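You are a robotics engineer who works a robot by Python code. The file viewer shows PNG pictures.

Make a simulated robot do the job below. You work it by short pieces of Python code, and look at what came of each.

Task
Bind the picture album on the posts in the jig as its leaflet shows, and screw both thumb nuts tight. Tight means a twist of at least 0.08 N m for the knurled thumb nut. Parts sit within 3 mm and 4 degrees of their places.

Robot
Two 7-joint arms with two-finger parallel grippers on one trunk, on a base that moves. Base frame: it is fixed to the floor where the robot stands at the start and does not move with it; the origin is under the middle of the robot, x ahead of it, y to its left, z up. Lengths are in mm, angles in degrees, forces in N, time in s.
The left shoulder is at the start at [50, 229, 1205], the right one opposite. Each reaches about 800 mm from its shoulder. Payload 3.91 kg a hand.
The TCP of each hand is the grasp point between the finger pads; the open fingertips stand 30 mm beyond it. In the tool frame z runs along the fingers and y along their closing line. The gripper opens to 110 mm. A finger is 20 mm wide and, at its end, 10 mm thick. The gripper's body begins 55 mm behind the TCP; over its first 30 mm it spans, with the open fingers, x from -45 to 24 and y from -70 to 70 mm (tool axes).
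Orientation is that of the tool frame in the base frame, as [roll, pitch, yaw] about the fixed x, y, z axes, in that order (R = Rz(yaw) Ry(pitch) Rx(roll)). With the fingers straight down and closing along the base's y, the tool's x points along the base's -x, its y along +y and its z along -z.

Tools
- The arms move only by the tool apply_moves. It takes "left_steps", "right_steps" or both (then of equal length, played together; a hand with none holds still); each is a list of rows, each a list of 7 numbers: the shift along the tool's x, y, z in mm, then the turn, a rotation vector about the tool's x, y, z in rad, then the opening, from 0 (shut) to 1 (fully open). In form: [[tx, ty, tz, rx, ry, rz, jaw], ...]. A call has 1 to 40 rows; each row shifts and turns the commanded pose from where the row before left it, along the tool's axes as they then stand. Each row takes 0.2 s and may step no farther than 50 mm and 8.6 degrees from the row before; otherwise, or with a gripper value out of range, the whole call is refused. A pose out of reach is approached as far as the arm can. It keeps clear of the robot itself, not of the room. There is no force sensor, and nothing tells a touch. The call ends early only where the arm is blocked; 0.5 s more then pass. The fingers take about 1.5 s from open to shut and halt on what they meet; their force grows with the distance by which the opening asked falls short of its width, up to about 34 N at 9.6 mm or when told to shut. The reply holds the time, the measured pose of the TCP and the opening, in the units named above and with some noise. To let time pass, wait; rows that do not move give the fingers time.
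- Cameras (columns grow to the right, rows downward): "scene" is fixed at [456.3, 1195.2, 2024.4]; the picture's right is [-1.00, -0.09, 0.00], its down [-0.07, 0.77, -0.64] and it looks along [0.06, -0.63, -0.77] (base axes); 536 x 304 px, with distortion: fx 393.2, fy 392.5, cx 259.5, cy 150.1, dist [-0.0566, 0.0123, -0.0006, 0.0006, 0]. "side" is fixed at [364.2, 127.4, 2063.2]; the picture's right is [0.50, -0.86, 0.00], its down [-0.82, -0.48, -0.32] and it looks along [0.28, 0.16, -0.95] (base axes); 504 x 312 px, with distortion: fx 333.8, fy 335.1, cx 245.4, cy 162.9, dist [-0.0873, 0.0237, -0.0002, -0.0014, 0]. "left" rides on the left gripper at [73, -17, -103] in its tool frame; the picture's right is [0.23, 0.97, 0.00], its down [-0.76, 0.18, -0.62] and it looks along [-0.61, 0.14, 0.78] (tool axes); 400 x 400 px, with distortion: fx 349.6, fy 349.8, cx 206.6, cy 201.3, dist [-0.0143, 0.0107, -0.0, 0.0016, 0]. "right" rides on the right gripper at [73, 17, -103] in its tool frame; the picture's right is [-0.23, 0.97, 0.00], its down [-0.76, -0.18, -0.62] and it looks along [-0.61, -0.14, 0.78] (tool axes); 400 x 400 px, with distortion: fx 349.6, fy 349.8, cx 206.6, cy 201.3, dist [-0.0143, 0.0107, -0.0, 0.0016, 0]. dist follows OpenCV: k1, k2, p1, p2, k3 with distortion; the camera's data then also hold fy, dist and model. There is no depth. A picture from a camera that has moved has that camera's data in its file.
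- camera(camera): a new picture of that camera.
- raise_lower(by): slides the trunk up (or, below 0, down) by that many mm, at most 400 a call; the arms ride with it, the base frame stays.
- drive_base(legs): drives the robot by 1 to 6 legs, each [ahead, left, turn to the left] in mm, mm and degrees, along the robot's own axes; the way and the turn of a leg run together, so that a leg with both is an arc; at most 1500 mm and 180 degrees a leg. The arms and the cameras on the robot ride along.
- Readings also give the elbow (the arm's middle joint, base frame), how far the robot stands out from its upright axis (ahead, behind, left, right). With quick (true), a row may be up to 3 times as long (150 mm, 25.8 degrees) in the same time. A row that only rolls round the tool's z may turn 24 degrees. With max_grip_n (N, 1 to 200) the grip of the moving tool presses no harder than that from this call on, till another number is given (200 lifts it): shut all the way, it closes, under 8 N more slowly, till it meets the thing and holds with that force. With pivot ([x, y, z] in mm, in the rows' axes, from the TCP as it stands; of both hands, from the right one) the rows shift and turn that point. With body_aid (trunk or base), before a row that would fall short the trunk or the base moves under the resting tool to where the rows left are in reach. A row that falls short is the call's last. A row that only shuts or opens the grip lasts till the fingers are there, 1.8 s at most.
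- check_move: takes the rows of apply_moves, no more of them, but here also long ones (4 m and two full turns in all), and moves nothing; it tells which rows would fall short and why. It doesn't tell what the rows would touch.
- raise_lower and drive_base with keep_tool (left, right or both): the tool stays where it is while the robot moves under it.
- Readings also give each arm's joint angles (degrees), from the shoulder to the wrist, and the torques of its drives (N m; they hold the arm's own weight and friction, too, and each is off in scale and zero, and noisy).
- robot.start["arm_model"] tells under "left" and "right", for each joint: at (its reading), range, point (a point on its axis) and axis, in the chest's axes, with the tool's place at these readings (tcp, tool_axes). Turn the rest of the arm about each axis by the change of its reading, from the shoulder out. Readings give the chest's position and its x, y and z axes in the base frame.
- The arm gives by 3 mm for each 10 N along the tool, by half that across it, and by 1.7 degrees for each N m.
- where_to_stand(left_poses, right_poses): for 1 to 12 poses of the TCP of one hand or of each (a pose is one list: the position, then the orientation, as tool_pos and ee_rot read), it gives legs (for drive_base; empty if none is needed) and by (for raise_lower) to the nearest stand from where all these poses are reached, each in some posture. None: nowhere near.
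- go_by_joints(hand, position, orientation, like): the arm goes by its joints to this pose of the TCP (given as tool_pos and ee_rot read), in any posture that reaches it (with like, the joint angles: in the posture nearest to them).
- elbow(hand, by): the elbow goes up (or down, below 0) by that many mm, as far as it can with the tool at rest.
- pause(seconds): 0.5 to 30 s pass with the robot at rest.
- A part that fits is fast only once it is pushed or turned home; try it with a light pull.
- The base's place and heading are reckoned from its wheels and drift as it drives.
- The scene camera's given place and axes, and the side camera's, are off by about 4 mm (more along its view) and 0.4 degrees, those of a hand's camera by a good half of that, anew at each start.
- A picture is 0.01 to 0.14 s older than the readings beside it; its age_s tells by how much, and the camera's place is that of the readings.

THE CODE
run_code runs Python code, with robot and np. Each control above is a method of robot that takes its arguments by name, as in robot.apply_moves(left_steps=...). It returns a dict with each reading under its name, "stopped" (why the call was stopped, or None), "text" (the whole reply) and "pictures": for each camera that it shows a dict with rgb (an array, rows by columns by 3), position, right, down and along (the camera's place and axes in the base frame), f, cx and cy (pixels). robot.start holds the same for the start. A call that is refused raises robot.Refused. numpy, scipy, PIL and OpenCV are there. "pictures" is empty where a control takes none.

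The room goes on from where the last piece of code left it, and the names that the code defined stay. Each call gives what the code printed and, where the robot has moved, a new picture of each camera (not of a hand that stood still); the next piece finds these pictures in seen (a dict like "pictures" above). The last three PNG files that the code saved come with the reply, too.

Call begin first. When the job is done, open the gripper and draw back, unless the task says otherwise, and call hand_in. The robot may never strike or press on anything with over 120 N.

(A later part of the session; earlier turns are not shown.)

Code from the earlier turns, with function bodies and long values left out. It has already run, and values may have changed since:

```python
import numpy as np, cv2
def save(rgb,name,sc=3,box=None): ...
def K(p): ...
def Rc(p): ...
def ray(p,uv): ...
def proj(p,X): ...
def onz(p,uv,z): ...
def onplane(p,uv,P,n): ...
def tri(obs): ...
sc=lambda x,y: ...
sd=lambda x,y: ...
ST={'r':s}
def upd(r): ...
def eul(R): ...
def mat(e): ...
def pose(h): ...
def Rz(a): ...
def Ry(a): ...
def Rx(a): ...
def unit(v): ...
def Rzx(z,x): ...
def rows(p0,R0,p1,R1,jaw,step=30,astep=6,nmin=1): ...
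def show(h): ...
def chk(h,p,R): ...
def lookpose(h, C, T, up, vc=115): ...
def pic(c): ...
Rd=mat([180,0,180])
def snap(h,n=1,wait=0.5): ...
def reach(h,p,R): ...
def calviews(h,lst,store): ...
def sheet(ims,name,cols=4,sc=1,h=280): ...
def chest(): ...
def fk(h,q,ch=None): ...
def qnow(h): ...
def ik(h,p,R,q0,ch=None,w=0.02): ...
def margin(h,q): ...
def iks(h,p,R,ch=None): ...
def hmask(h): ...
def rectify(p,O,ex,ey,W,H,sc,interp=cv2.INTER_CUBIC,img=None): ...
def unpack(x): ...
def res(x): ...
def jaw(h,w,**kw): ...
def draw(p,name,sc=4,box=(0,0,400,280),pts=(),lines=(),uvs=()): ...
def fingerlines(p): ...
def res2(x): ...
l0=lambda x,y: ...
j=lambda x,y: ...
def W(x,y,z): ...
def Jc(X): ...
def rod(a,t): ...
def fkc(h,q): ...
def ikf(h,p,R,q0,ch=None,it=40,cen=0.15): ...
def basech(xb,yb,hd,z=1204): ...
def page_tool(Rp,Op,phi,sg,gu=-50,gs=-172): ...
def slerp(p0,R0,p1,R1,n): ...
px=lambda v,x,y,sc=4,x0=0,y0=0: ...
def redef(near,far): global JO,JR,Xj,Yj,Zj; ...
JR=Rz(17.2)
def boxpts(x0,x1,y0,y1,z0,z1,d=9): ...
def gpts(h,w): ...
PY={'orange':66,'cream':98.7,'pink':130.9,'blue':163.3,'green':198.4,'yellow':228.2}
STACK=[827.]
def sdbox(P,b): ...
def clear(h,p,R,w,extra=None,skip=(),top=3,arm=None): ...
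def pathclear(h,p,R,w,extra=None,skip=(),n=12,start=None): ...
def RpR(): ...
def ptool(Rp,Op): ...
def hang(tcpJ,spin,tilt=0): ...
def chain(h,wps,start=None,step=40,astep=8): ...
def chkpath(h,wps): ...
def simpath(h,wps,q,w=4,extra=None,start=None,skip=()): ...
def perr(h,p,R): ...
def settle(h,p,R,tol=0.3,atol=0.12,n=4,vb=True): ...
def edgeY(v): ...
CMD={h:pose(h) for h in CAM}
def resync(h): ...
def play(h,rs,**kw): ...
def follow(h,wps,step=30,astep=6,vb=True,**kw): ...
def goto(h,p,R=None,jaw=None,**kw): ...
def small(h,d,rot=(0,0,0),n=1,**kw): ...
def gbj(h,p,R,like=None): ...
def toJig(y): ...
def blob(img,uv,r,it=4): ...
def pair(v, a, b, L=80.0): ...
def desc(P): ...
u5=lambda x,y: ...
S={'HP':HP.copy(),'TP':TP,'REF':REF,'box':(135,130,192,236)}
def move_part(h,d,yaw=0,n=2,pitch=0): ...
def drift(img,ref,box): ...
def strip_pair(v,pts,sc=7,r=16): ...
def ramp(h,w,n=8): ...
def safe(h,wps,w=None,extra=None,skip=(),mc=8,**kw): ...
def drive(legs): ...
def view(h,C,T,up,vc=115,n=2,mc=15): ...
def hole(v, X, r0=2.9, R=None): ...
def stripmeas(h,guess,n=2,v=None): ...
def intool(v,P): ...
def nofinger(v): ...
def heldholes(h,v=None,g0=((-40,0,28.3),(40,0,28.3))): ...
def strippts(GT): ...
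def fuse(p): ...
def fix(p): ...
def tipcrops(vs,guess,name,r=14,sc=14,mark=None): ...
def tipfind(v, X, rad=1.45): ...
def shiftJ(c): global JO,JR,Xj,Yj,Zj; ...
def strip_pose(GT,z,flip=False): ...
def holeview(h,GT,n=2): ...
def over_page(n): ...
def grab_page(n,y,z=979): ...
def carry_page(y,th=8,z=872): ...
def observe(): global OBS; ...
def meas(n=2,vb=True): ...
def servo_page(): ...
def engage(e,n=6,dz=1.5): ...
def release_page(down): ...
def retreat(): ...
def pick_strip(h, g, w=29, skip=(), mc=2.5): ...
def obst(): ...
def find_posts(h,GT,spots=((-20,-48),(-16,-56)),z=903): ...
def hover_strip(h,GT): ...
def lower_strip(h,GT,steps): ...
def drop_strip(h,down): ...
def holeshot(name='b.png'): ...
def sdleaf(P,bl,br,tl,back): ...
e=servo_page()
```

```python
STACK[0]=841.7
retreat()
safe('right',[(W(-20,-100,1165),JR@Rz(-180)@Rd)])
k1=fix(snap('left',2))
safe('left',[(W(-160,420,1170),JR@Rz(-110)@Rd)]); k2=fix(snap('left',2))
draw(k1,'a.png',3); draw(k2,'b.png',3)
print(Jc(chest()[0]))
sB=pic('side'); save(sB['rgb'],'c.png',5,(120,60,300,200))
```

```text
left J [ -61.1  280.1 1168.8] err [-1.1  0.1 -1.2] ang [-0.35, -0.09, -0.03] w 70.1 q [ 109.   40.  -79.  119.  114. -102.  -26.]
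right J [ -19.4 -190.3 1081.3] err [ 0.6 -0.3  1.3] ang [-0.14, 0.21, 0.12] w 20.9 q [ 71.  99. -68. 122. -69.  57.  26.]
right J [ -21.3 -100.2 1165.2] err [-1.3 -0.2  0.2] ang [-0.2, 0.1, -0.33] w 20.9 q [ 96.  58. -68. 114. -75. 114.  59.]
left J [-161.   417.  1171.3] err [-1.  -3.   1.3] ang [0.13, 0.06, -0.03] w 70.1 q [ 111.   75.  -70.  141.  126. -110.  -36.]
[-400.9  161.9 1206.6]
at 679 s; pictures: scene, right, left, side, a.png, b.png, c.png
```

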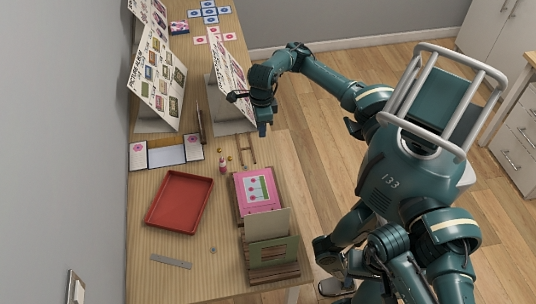

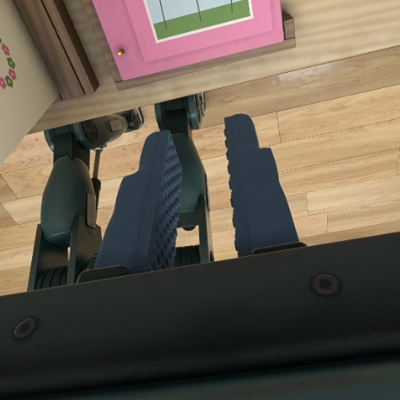

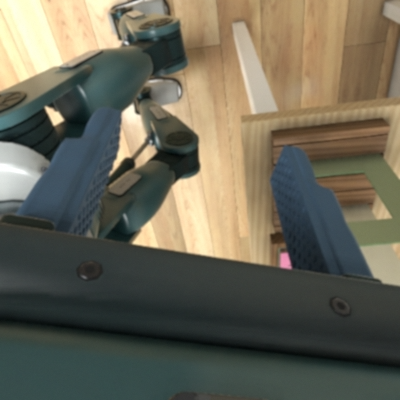

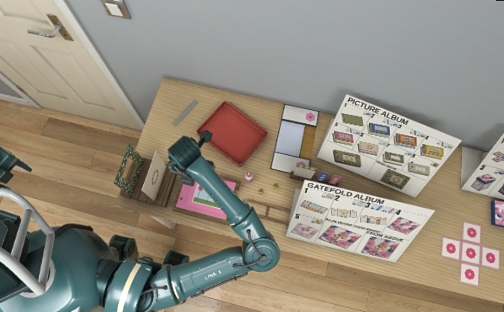

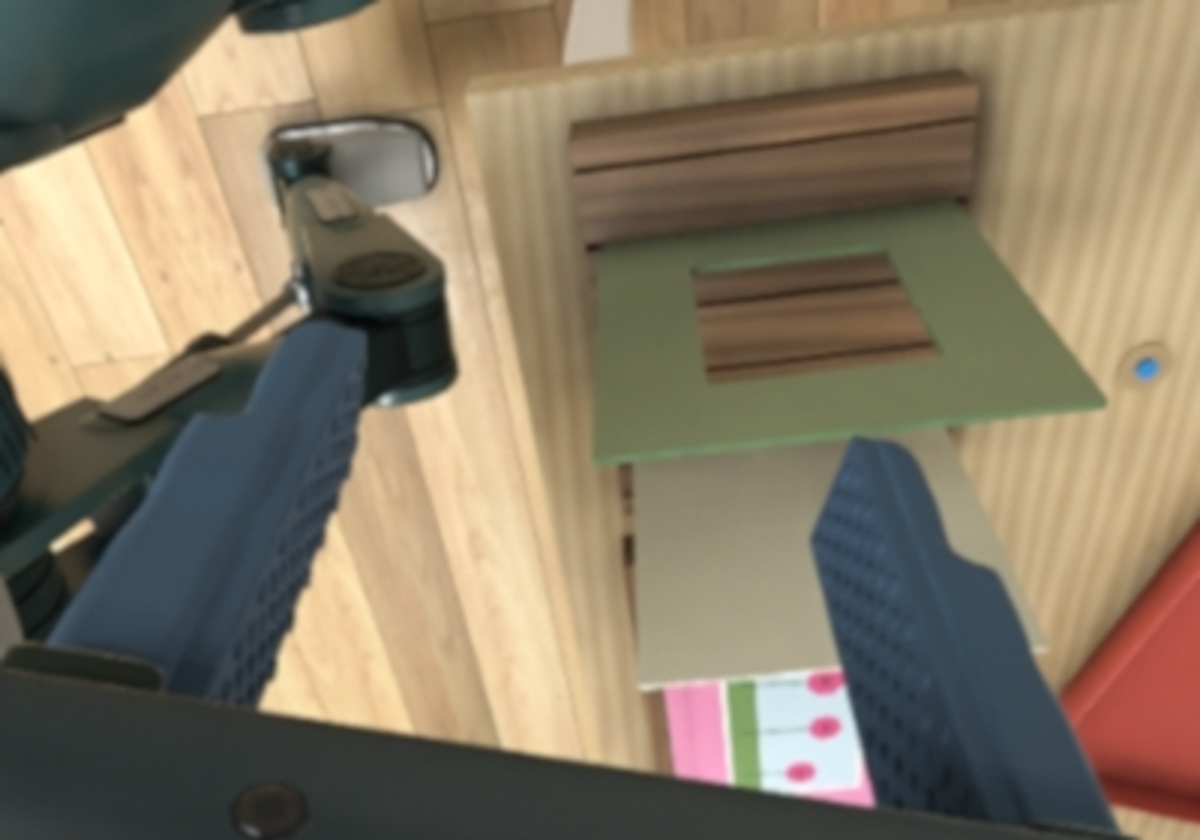

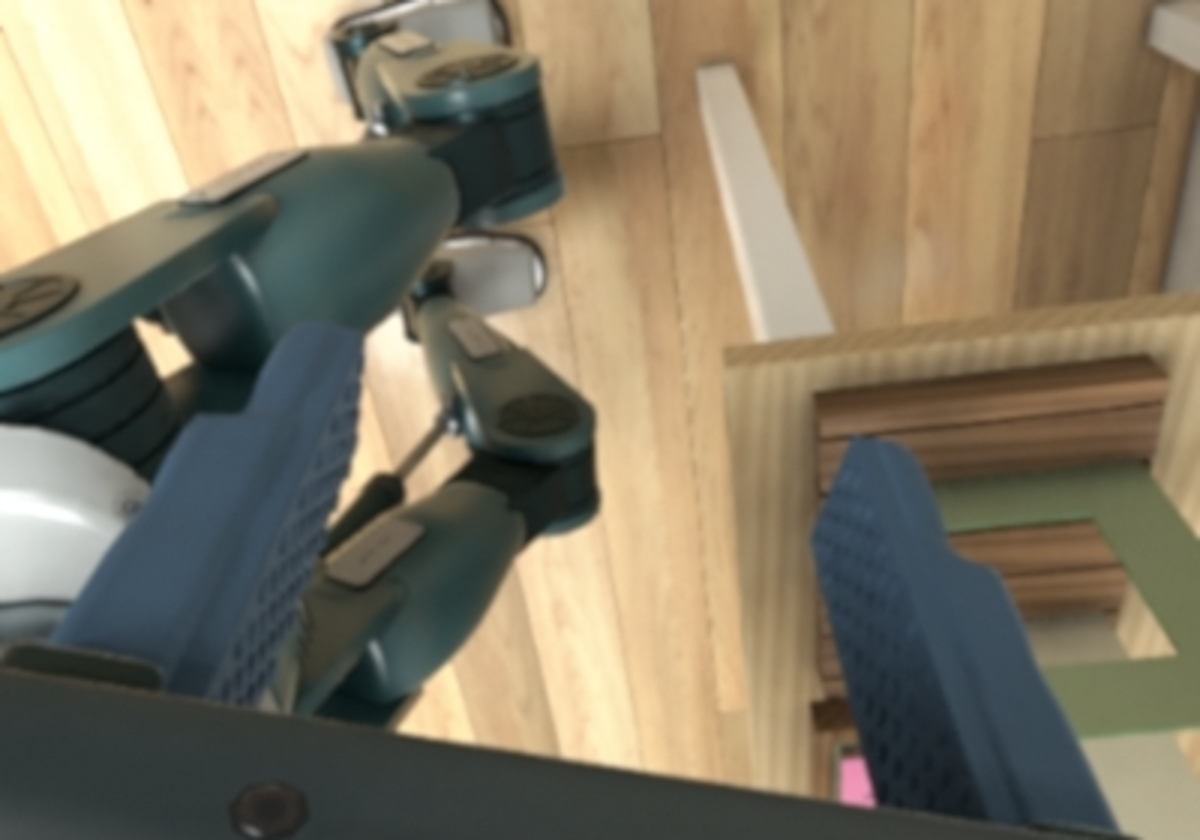

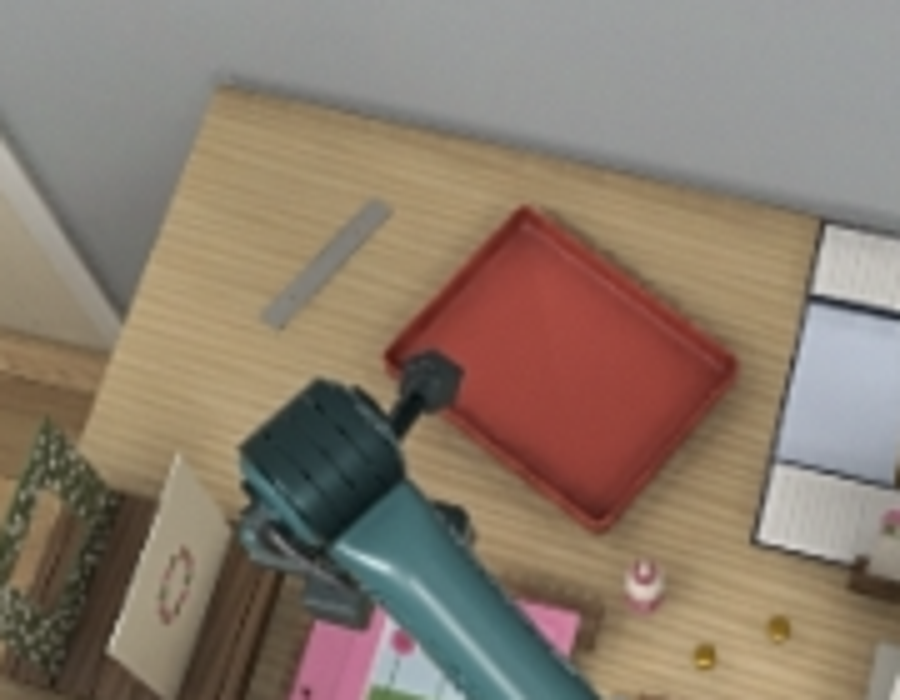

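```python
print('leg foot',Jc(onz(*px(k2,697,68,3),0)),Jc(onz(*px(k2,733,63,3),0)))
print('toe',Jc(onz(*px(k2,546,272,3),15)),Jc(onz(*px(k1,438,157,3),15)))
X,e=tri([px(k1,378,270,3),px(k2,536,414,3)]); print('right knee inner disc',Jc(X),e)
print('knee front',Jc(onz(*px(k2,562,180,3),X[2])),Jc(onz(*px(k2,538,65,3),X[2])),Jc(onz(*px(k2,598,490,3),X[2])))
print('corner',Jc(onz(*px(k2,725,365,3),800)))
d=Jc(tri([sc(546,752),sd(743,503)])[0])
print('B',Jc(onz(*px(sB,383,205,5,120,60),787)),Jc(onz(*px(sB,270,323,5,120,60),787)),'wall',Jc(onz(*px(sB,220,88,5,120,60),785)),'nut',Jc(onz(*px(sB,779,628,5,120,60),791)))
for xb,yb,hd in [(-375,340,35),(-370,380,30),(-380,330,45),(-350,420,25)]:
    ch=basech(xb,yb,hd); q,e=ikf('right',W(328,113,830),JR@Rz(-180-24)@Rd,[70,20,-90,60,-100,80,60],ch)
    print(xb,yb,hd,q,round(e,1),Jc(fk('right',q,ch)[2][3]),Jc(fk('right',q,ch)[2][1]))
```

```text
leg foot [-95.1 226.8   0. ] [-55.2 227.    0. ]
toe [-297.2   24.3   15. ] [-295.3   29.7   15. ]
right knee inner disc [-273.8   68.9  464.8] [0.1 0.1]
knee front [-221.1  260.3  464.8] [-225.8  340.   464.8] [-230.7  -14.4  464.8]
corner [-125.4  260.1  800. ]
B [400.9  51.4 787. ] [272.5 115.2 787. ] wall [485.2 226.5 785. ] nut [ 104.5 -353.2  791. ]
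-375 340 35 [ 60.9  65.  -82.5  52.  -87.7  67.6  44.8] 0.0 [  61.4   33.3 1133.7] [-202.7  181.1 1204. ]
-370 380 30 [ 63.   59.6 -82.8  45.3 -88.1  69.   38.5] 0.0 [  51.8   62.  1127.1] [-212.2  206.7 1204. ]
-380 330 45 [ 53.1  79.6 -83.2  59.1 -79.5  61.4  45.5] 0.0 [  74.1   34.2 1160.4] [-182.7  203.4 1204. ]
-350 420 25 [ 64.   57.3 -83.2  44.8 -88.9  69.4  35.4] 0.0 [  48.7   77.1 1125.3] [-207.9  233.6 1204. ]
at 679 s; pictures: none, as the robot has not moved
```

```python
_ob3=obst
def obst():
    o=_ob3(); o['wall']=(478,600,-2500,1500,0,2500); o['tray2']=(190,380,-10,45,800,825); return o
drive([[0,185,0],[0,0,35]])
c=chest(); d=c[1].T@(W(-378,335,0)-np.r_[c[0][:2],0]); print(d)
if np.linalg.norm(d)>12: drive([[float(d[0]),float(d[1]),0]])
RB=JR@Rz(-180-25)@Rd
jaw('right',60)
safe('right',[(W(220,130,1100),RB),(W(310,100,930),RB)],mc=25)
el=np.array(ST['r']['right_elbow']); print(Jc(el),clear('right',*pose('right'),60,arm=el))
v=fix(snap('right',2)); draw(v,'a.png')
```

```text
base [-396.8  344.  1207.4] heading 36.0 None
[  9.9 -18.3   0. ]
base [-378.7  335.5 1207.3] heading 36.0 None
right J [310.6  98.3 928. ] err [ 0.6 -1.7 -2. ] ang [-0.01, 0.22, -0.13] w 60.0 q [ 73.  77. -86.  68. -89.  77.  51.]
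[  38.7  -12.4 1183.5] [(69.7, 'cam', 'wall'), (74.1, 'finger', 'tray2'), (97.9, 'finger', 'table')]
at 691 s; pictures: scene, right, left, side, a.png
```

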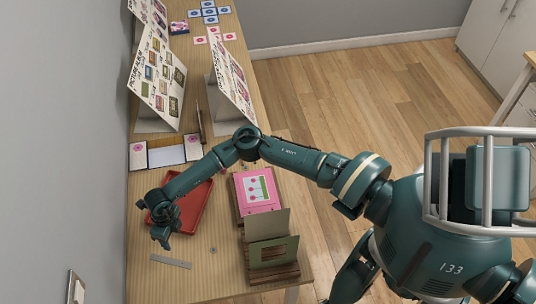

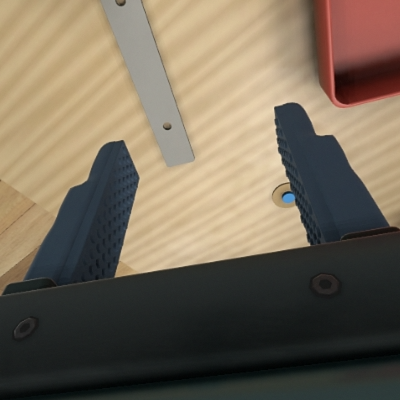

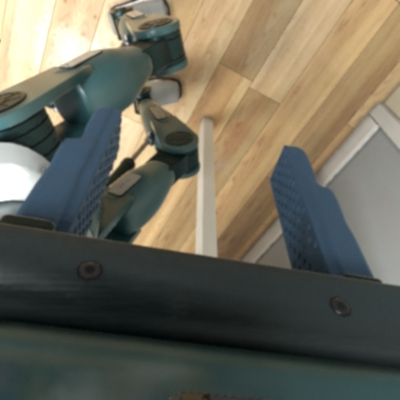

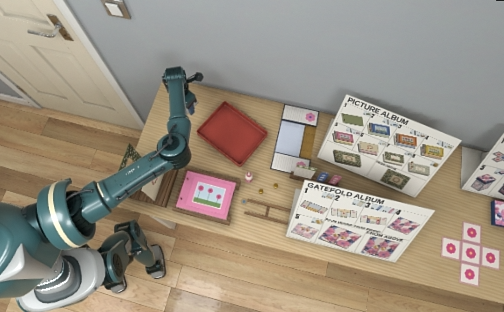

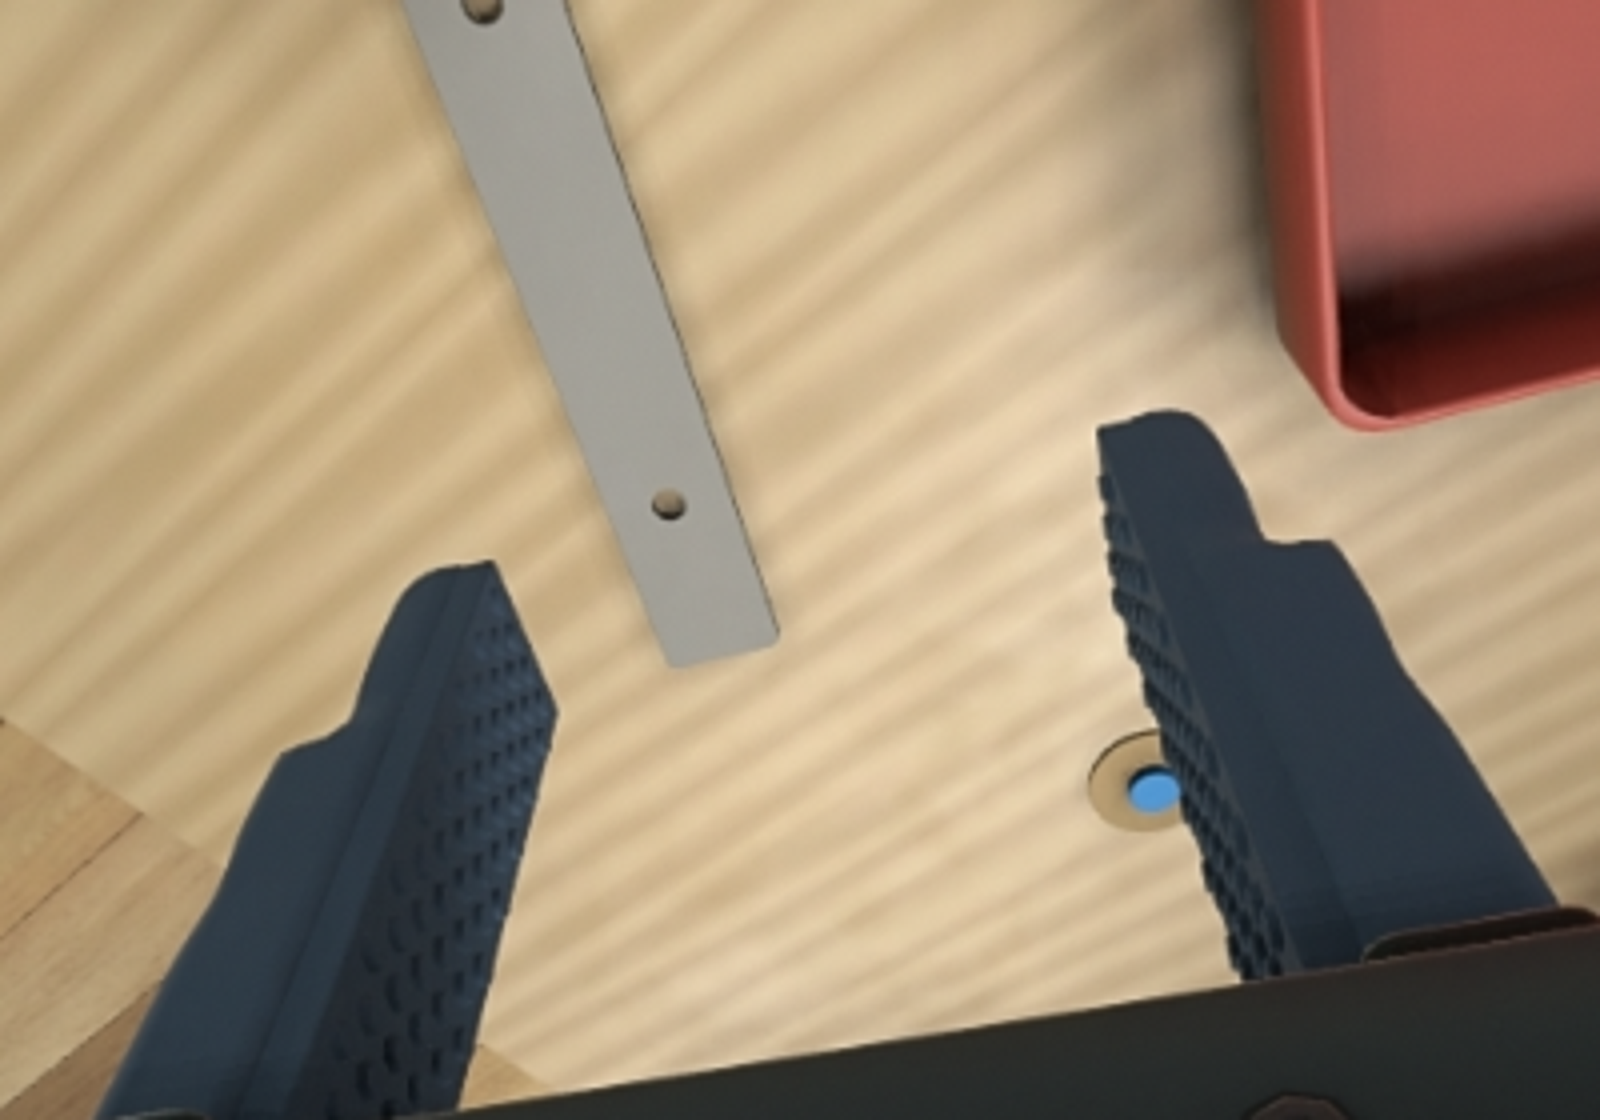

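```python
g=np.array([onz(*px(v,668,504),802.5),onz(*px(v,483,3),802.5)]); print(Jc(g),np.linalg.norm(g[1]-g[0]))
c=g.mean(0); R=Rzx([0,0,-1],g[1]-g[0]); jaw('right',34)
safe('right',[(np.r_[c[:2],858.],R)],mc=10,step=12)
GT=pick_strip('right',g,w=31,mc=4)
assert 19<ST['r']['right_gripper_width']<24 and abs(GT.mean(0)[2]-28)<1.2
safe('right',[(W(310,110,960),CMD['right'][1]),(W(200,150,1130),JR@Rz(-180)@Rd),(W(110,330,1160),JR@Rz(-180+36)@Rd)],w=22,extra=strippts(GT),mc=8,step=20)
c=chest(); d=c[1].T@(W(-410,345,0)-np.r_[c[0][:2],0])
drive([[float(d[0]),float(d[1]),0],[0,0,-36]])
c=chest(); d=c[1].T@(W(-410,150,0)-np.r_[c[0][:2],0]); drive([[float(d[0]),float(d[1]),0]])
```

```text
[[296.6 142.4 802.5]
 [369.6 111.2 802.5]] 79.4122944881181
right J [333.2 127.4 857.6] err [ 0.1  0.6 -0.4] ang [0.09, -0.04, -0.01] w 33.8 q [ 69.  66. -92.  54. -84.  68.  46.]
holes [[295.8 143.9 802.3]
 [369.4 112.7 802.3]] [np.float64(2.85), np.float64(2.94)]
[(46.8, 'cam', 'wall'), (51.6, 'finger', 'tray2'), (64.2, 'body', 'tray2')]
right J [331.4 128.5 838.5] err [-1.2  0.2  0.5] ang [0.09, -0.04, -0.05] w 30.8 q [ 67.  64. -92.  51. -84.  66.  45.]
in tool [[-39.68, 0.36, 35.87], [40.32, 0.21, 35.93]]
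right J [332.3 128.1 828.9] err [-0.5  0.2  0. ] ang [0.09, -0.04, -0.15] w 30.8 q [ 66.  63. -92.  50. -83.  65.  44.]
in tool [[-39.62, 0.55, 27.95], [40.38, 0.35, 27.97]] 828.9 [-1.8 -1.4 -1.5  0.2  0.  -0.1 -0.1]
grip 21.3
[[-39.66, 0.08, 27.98], [40.34, -0.09, 28.07]] [np.float64(2.81), np.float64(2.89)] 21.3
right J [ 110.4  329.7 1161. ] err [ 0.4 -0.3  1. ] ang [0.14, -0.02, -0.23] w 21.3 q [100.  64. -74. 112. -76. 111.  52.]
base [-409.5  344.1 1208.3] heading -1.7 None
base [-410.6  148.7 1208.8] heading -1.7 None
at 714 s; pictures: scene, right, left, side, a.png, b.png
```

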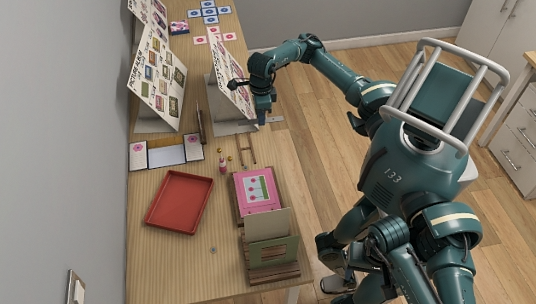

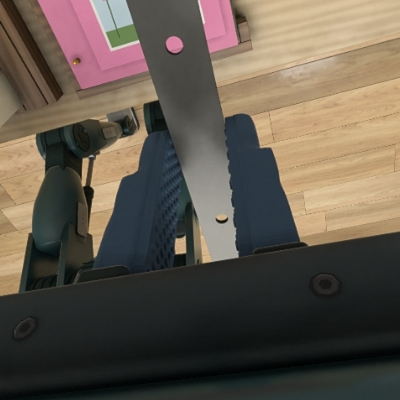

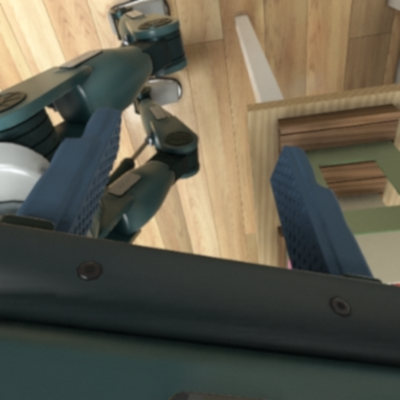

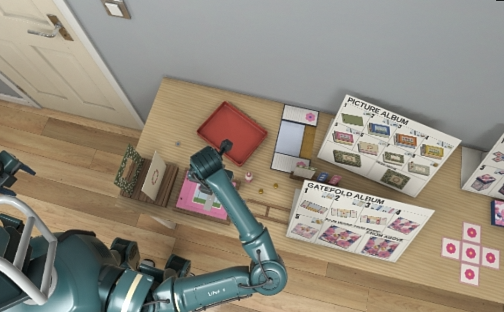

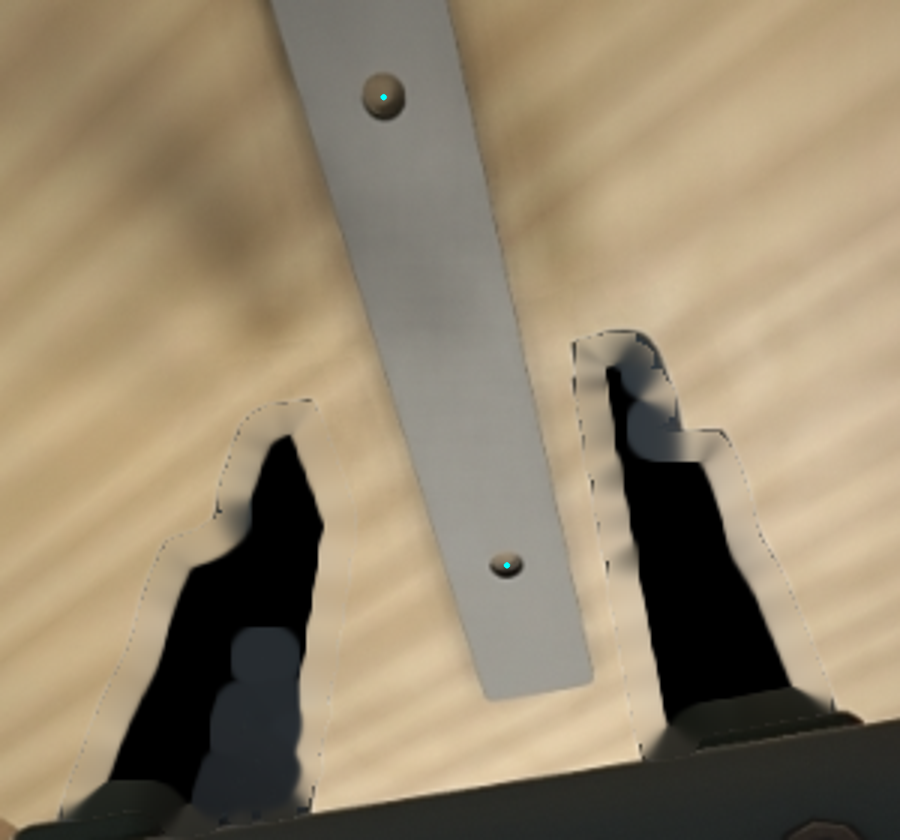

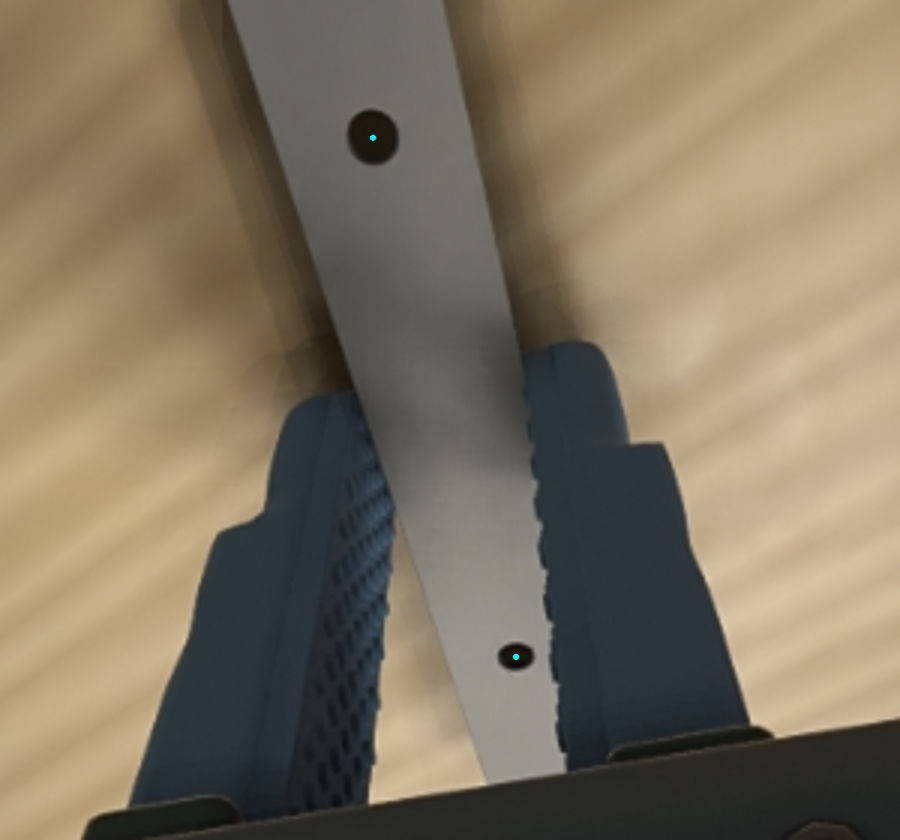

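```python
Rv=JR@Rz(-180)@Rd
safe('right',[(W(0,-56,1050),Rv),(W(-14,-56,905),Rv)],w=22,extra=strippts(GT),mc=15,step=20)
v=fix(snap('right',2)); draw(v,'a.png',pts=[W(-40,0,851),W(40,0,851)])
_,hs,G2=heldholes('right',v); print(G2.round(2).tolist(),hs)
```

```text
right J [-16.1 -57.1 906.4] err [-2.1 -1.1  1.4] ang [-0.2, 0.1, 0.07] w 21.3 q [  73.   49.  -91.  112. -106.   82.   63.]
[[-39.63, 0.03, 28.07], [40.37, -0.14, 28.01]] [(array([221.4, 218.3]), np.float64(2.914866782882545), np.float64(0.02631361686943645)), (array([173.7,  45.4]), np.float64(2.946006552594587), np.float64(0.010241170626424934))]
at 719 s; pictures: scene, right, side, a.png
```

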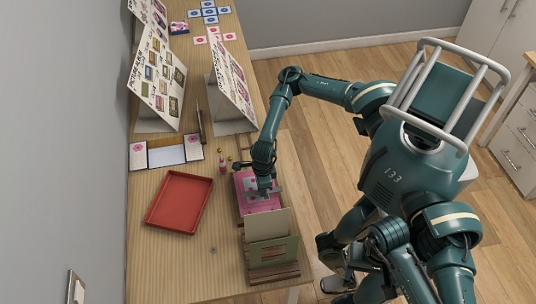

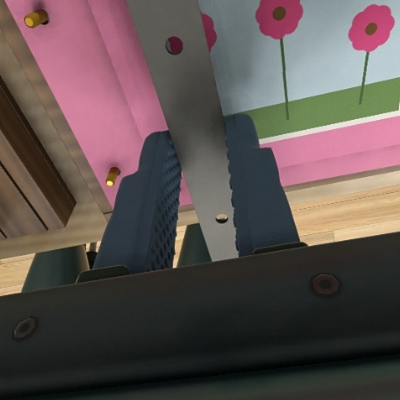

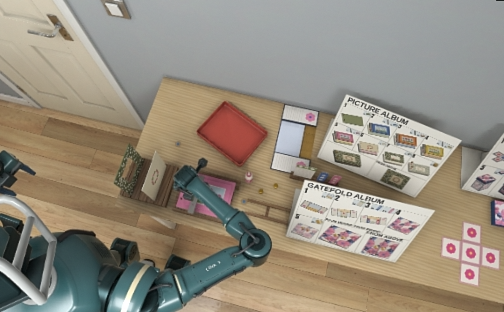

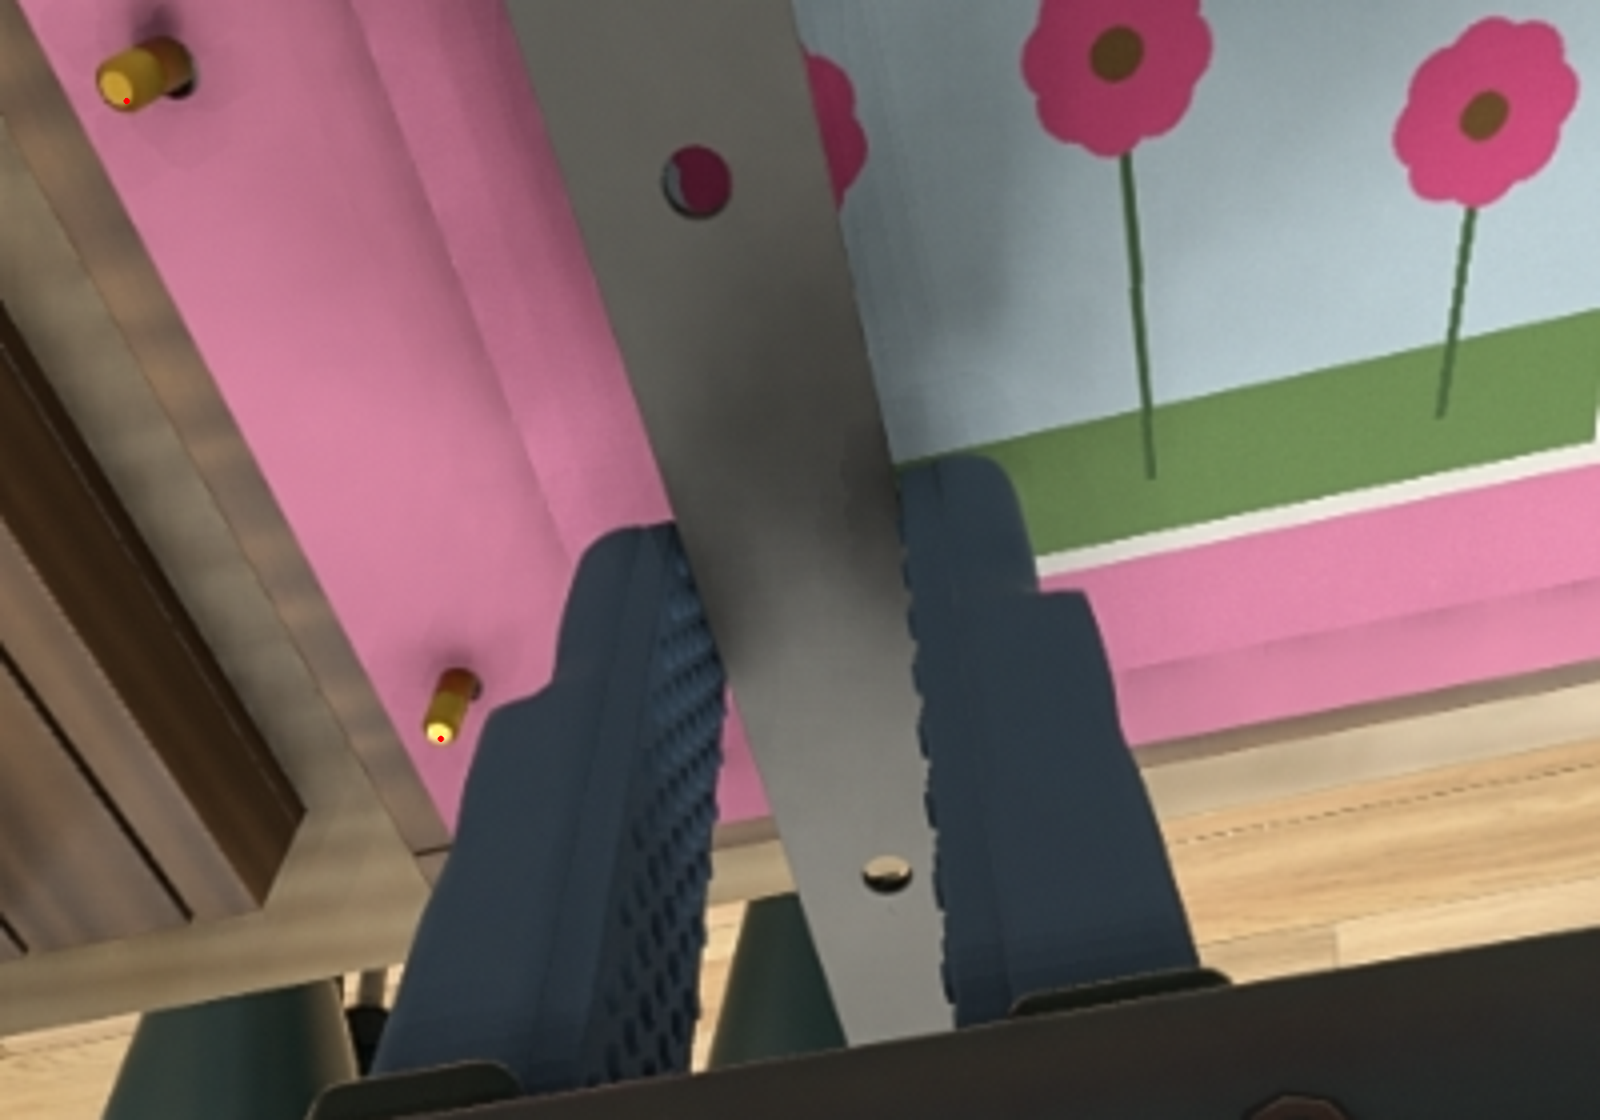

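```python
P=np.array([onz(*px(v,439,733),851),onz(*px(v,117,87),851)]); c=desc(P); print(c.round(2).tolist(),np.linalg.norm(P[1]-P[0]))
shiftJ(c); GT=(GT+G2)/2
c=find_posts('right',GT,spots=((-11,-58),(-15,-55)),z=905)
assert np.hypot(*c[:2])<2 and abs(c[3])<.5
shiftJ(c*0.66); hover_strip('right',GT)
```

```text
[1.09, 0.04, 851.0, 0.29] 80.45062339482969
[1.4, -0.56, 851.24, -0.09] [1.31, -0.44, 851.0, -0.09]
[1.35, -0.07, 850.76, -0.09] [1.44, -0.19, 851.0, -0.09]
pre [ 0.3 -0.4  0.7 -0. ]
holes by readings [-0.07, -1.12, 858.67, -0.04]
at 725 s; pictures: scene, right, side, a.png, b.png
```

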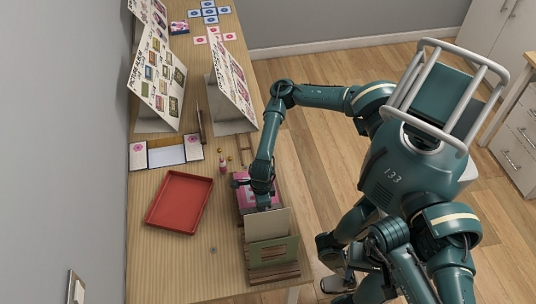

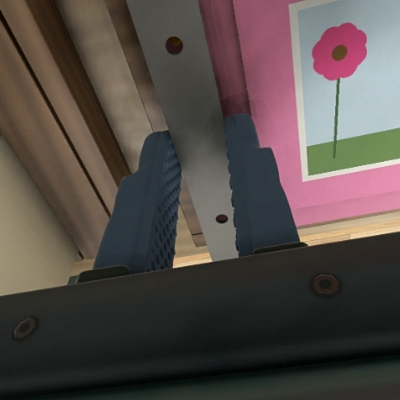

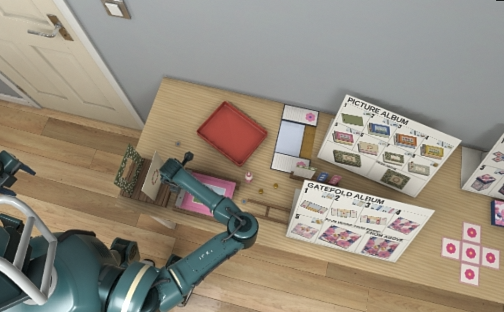

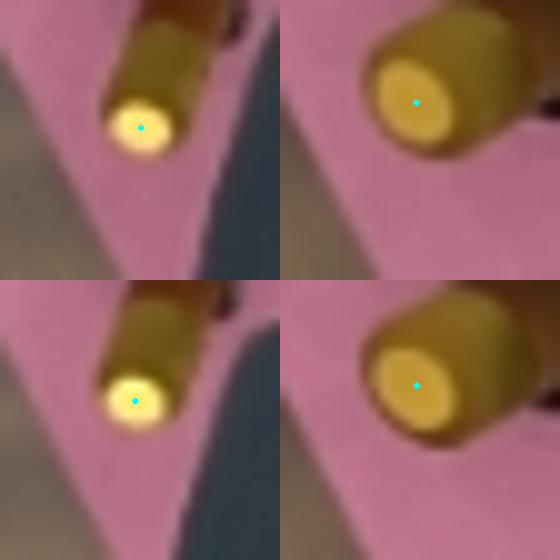

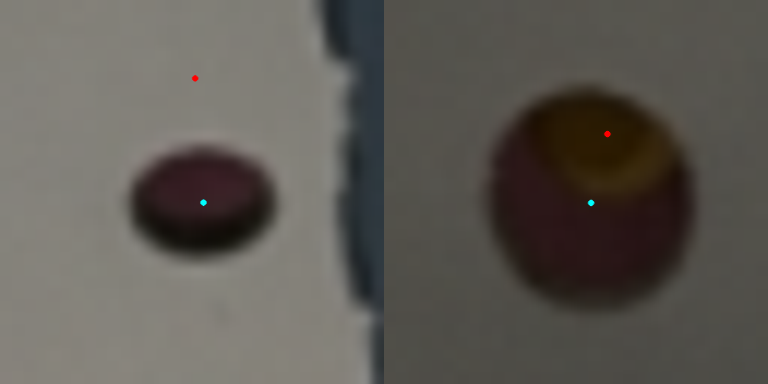

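```python
lower_strip('right',GT,[(.5,.2,-2),(0,0,-1.5)])
```

```text
holes by readings [-0.25, 1.0, 856.25, -0.05]
[13.29, 0.33, 6.5, 1.28, -0.04, 0.05, -0.09]
holes by readings [-0.17, 0.82, 855.18, -0.03]
[13.14, 0.13, 6.19, 0.9, -0.04, 0.02, 0.07]
at 727 s; pictures: scene, right, side, a.png
```

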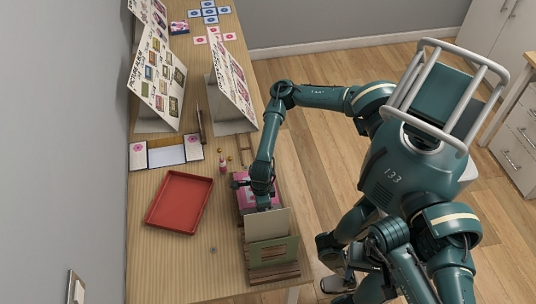

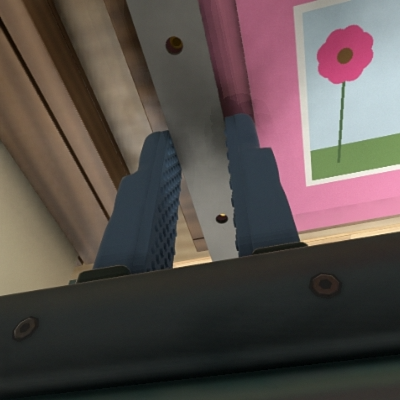

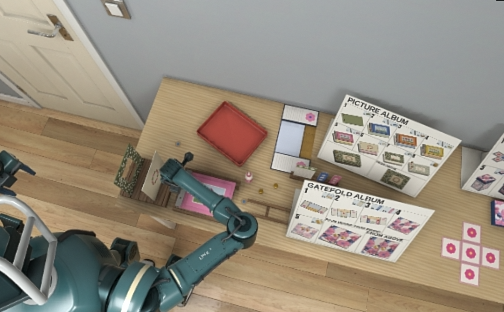

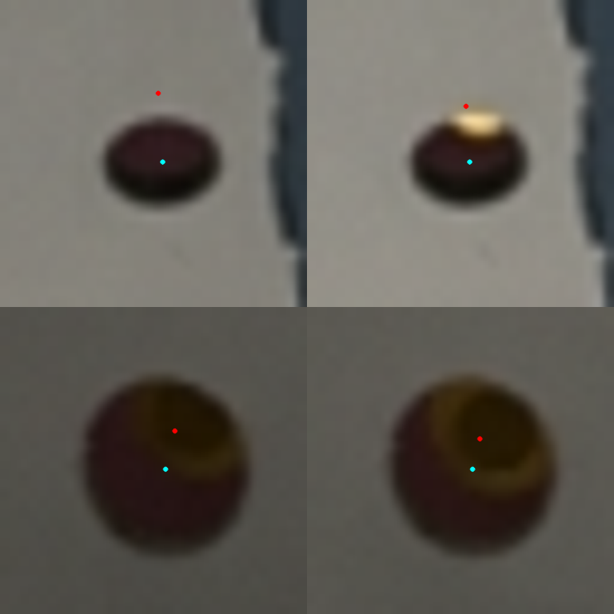

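```python
lower_strip('right',GT,[(.2,-.2,-2),(0,0,-2),(0,0,-2),(0,0,-2)])
```

```text
holes by readings [0.11, -0.36, 852.64, -0.05]
[13.46, 0.44, 6.48, 1.46, 0.01, 0.0, -0.04]
holes by readings [0.5, -0.51, 850.21, -0.05]
[13.39, 0.06, 6.56, 1.29, -0.01, 0.02, -0.03]
holes by readings [1.0, -0.66, 848.27, -0.06]
[13.41, -0.12, 6.36, 1.23, -0.07, 0.05, -0.02]
holes by readings [0.69, -1.82, 846.41, -0.1]
[13.41, 0.64, 6.73, 1.86, -0.03, 0.02, 0.03]
at 732 s; pictures: scene, right, side, a.png
```

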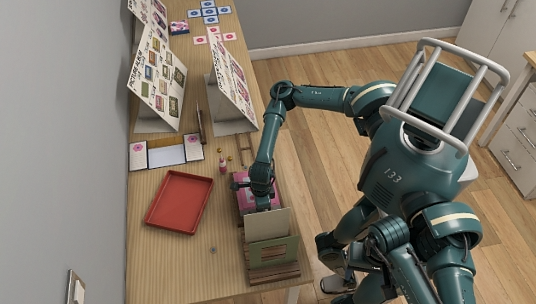

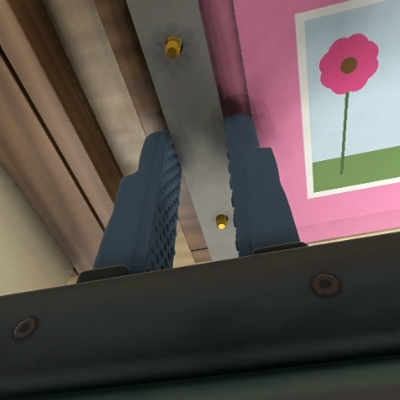

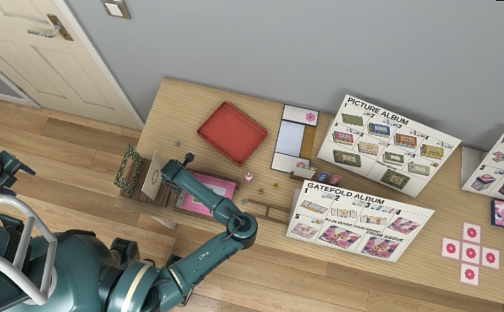

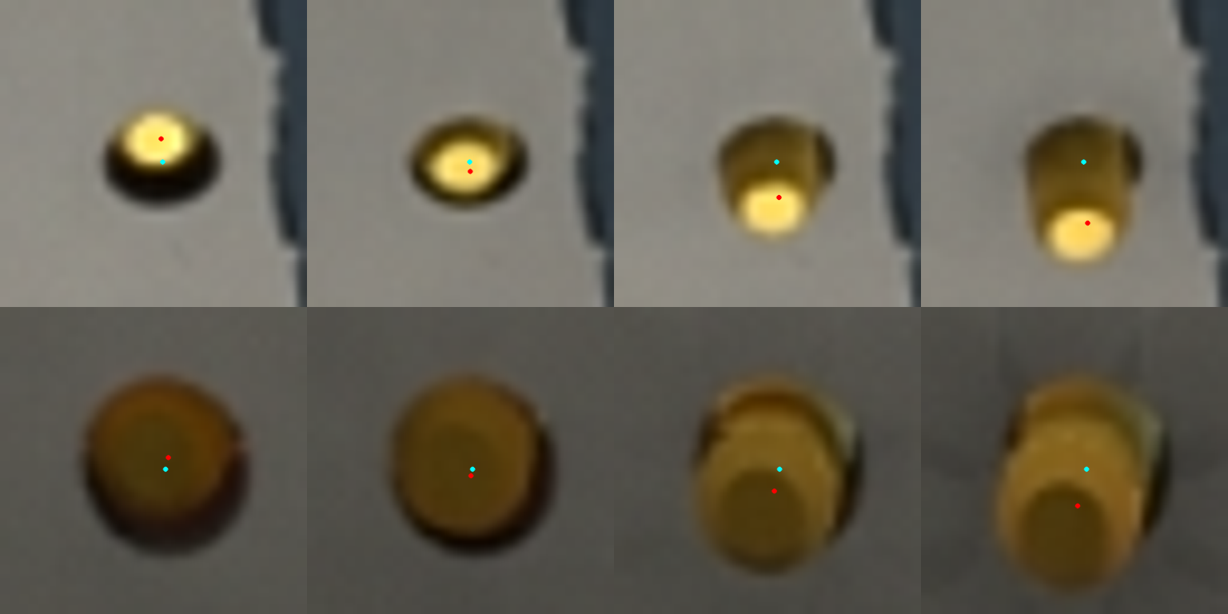

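```python
small('right',(0,.6,-.5))
v2=drop_strip('right',1.8)
safe('left',[(W(-90,400,1170),JR@Rz(-70)@Rd)])
PY['cream']=97.8
v=over_page('cream')
```

```text
[  0.3  -0.1 872.6] [13.12, 0.07, 6.24, 1.62, 0.03, 0.07, -0.05]
right J [ -8.6 -46.4 930. ] err [ 1.4 -1.4  0. ] ang [-0.1, 0.0, -0.05] w 30.4 q [  76.   48.  -89.  112. -103.   84.   63.]
left J [ -92.6  400.7 1168.8] err [-2.6  0.7 -1.2] ang [-0.33, 0.31, 0.13] w 70.1 q [ 107.   68.  -75.  128.  115. -109.   -3.]
right J [  46.    96.  1061.1] err [ 1.  -0.3  1.1] ang [-0.36, 0.3, -0.1] w 39.9 q [  96.   12.  -95.   68.  -62.  104. -124.]
at 752 s; pictures: scene, right, left, side, b.png, a.png
```

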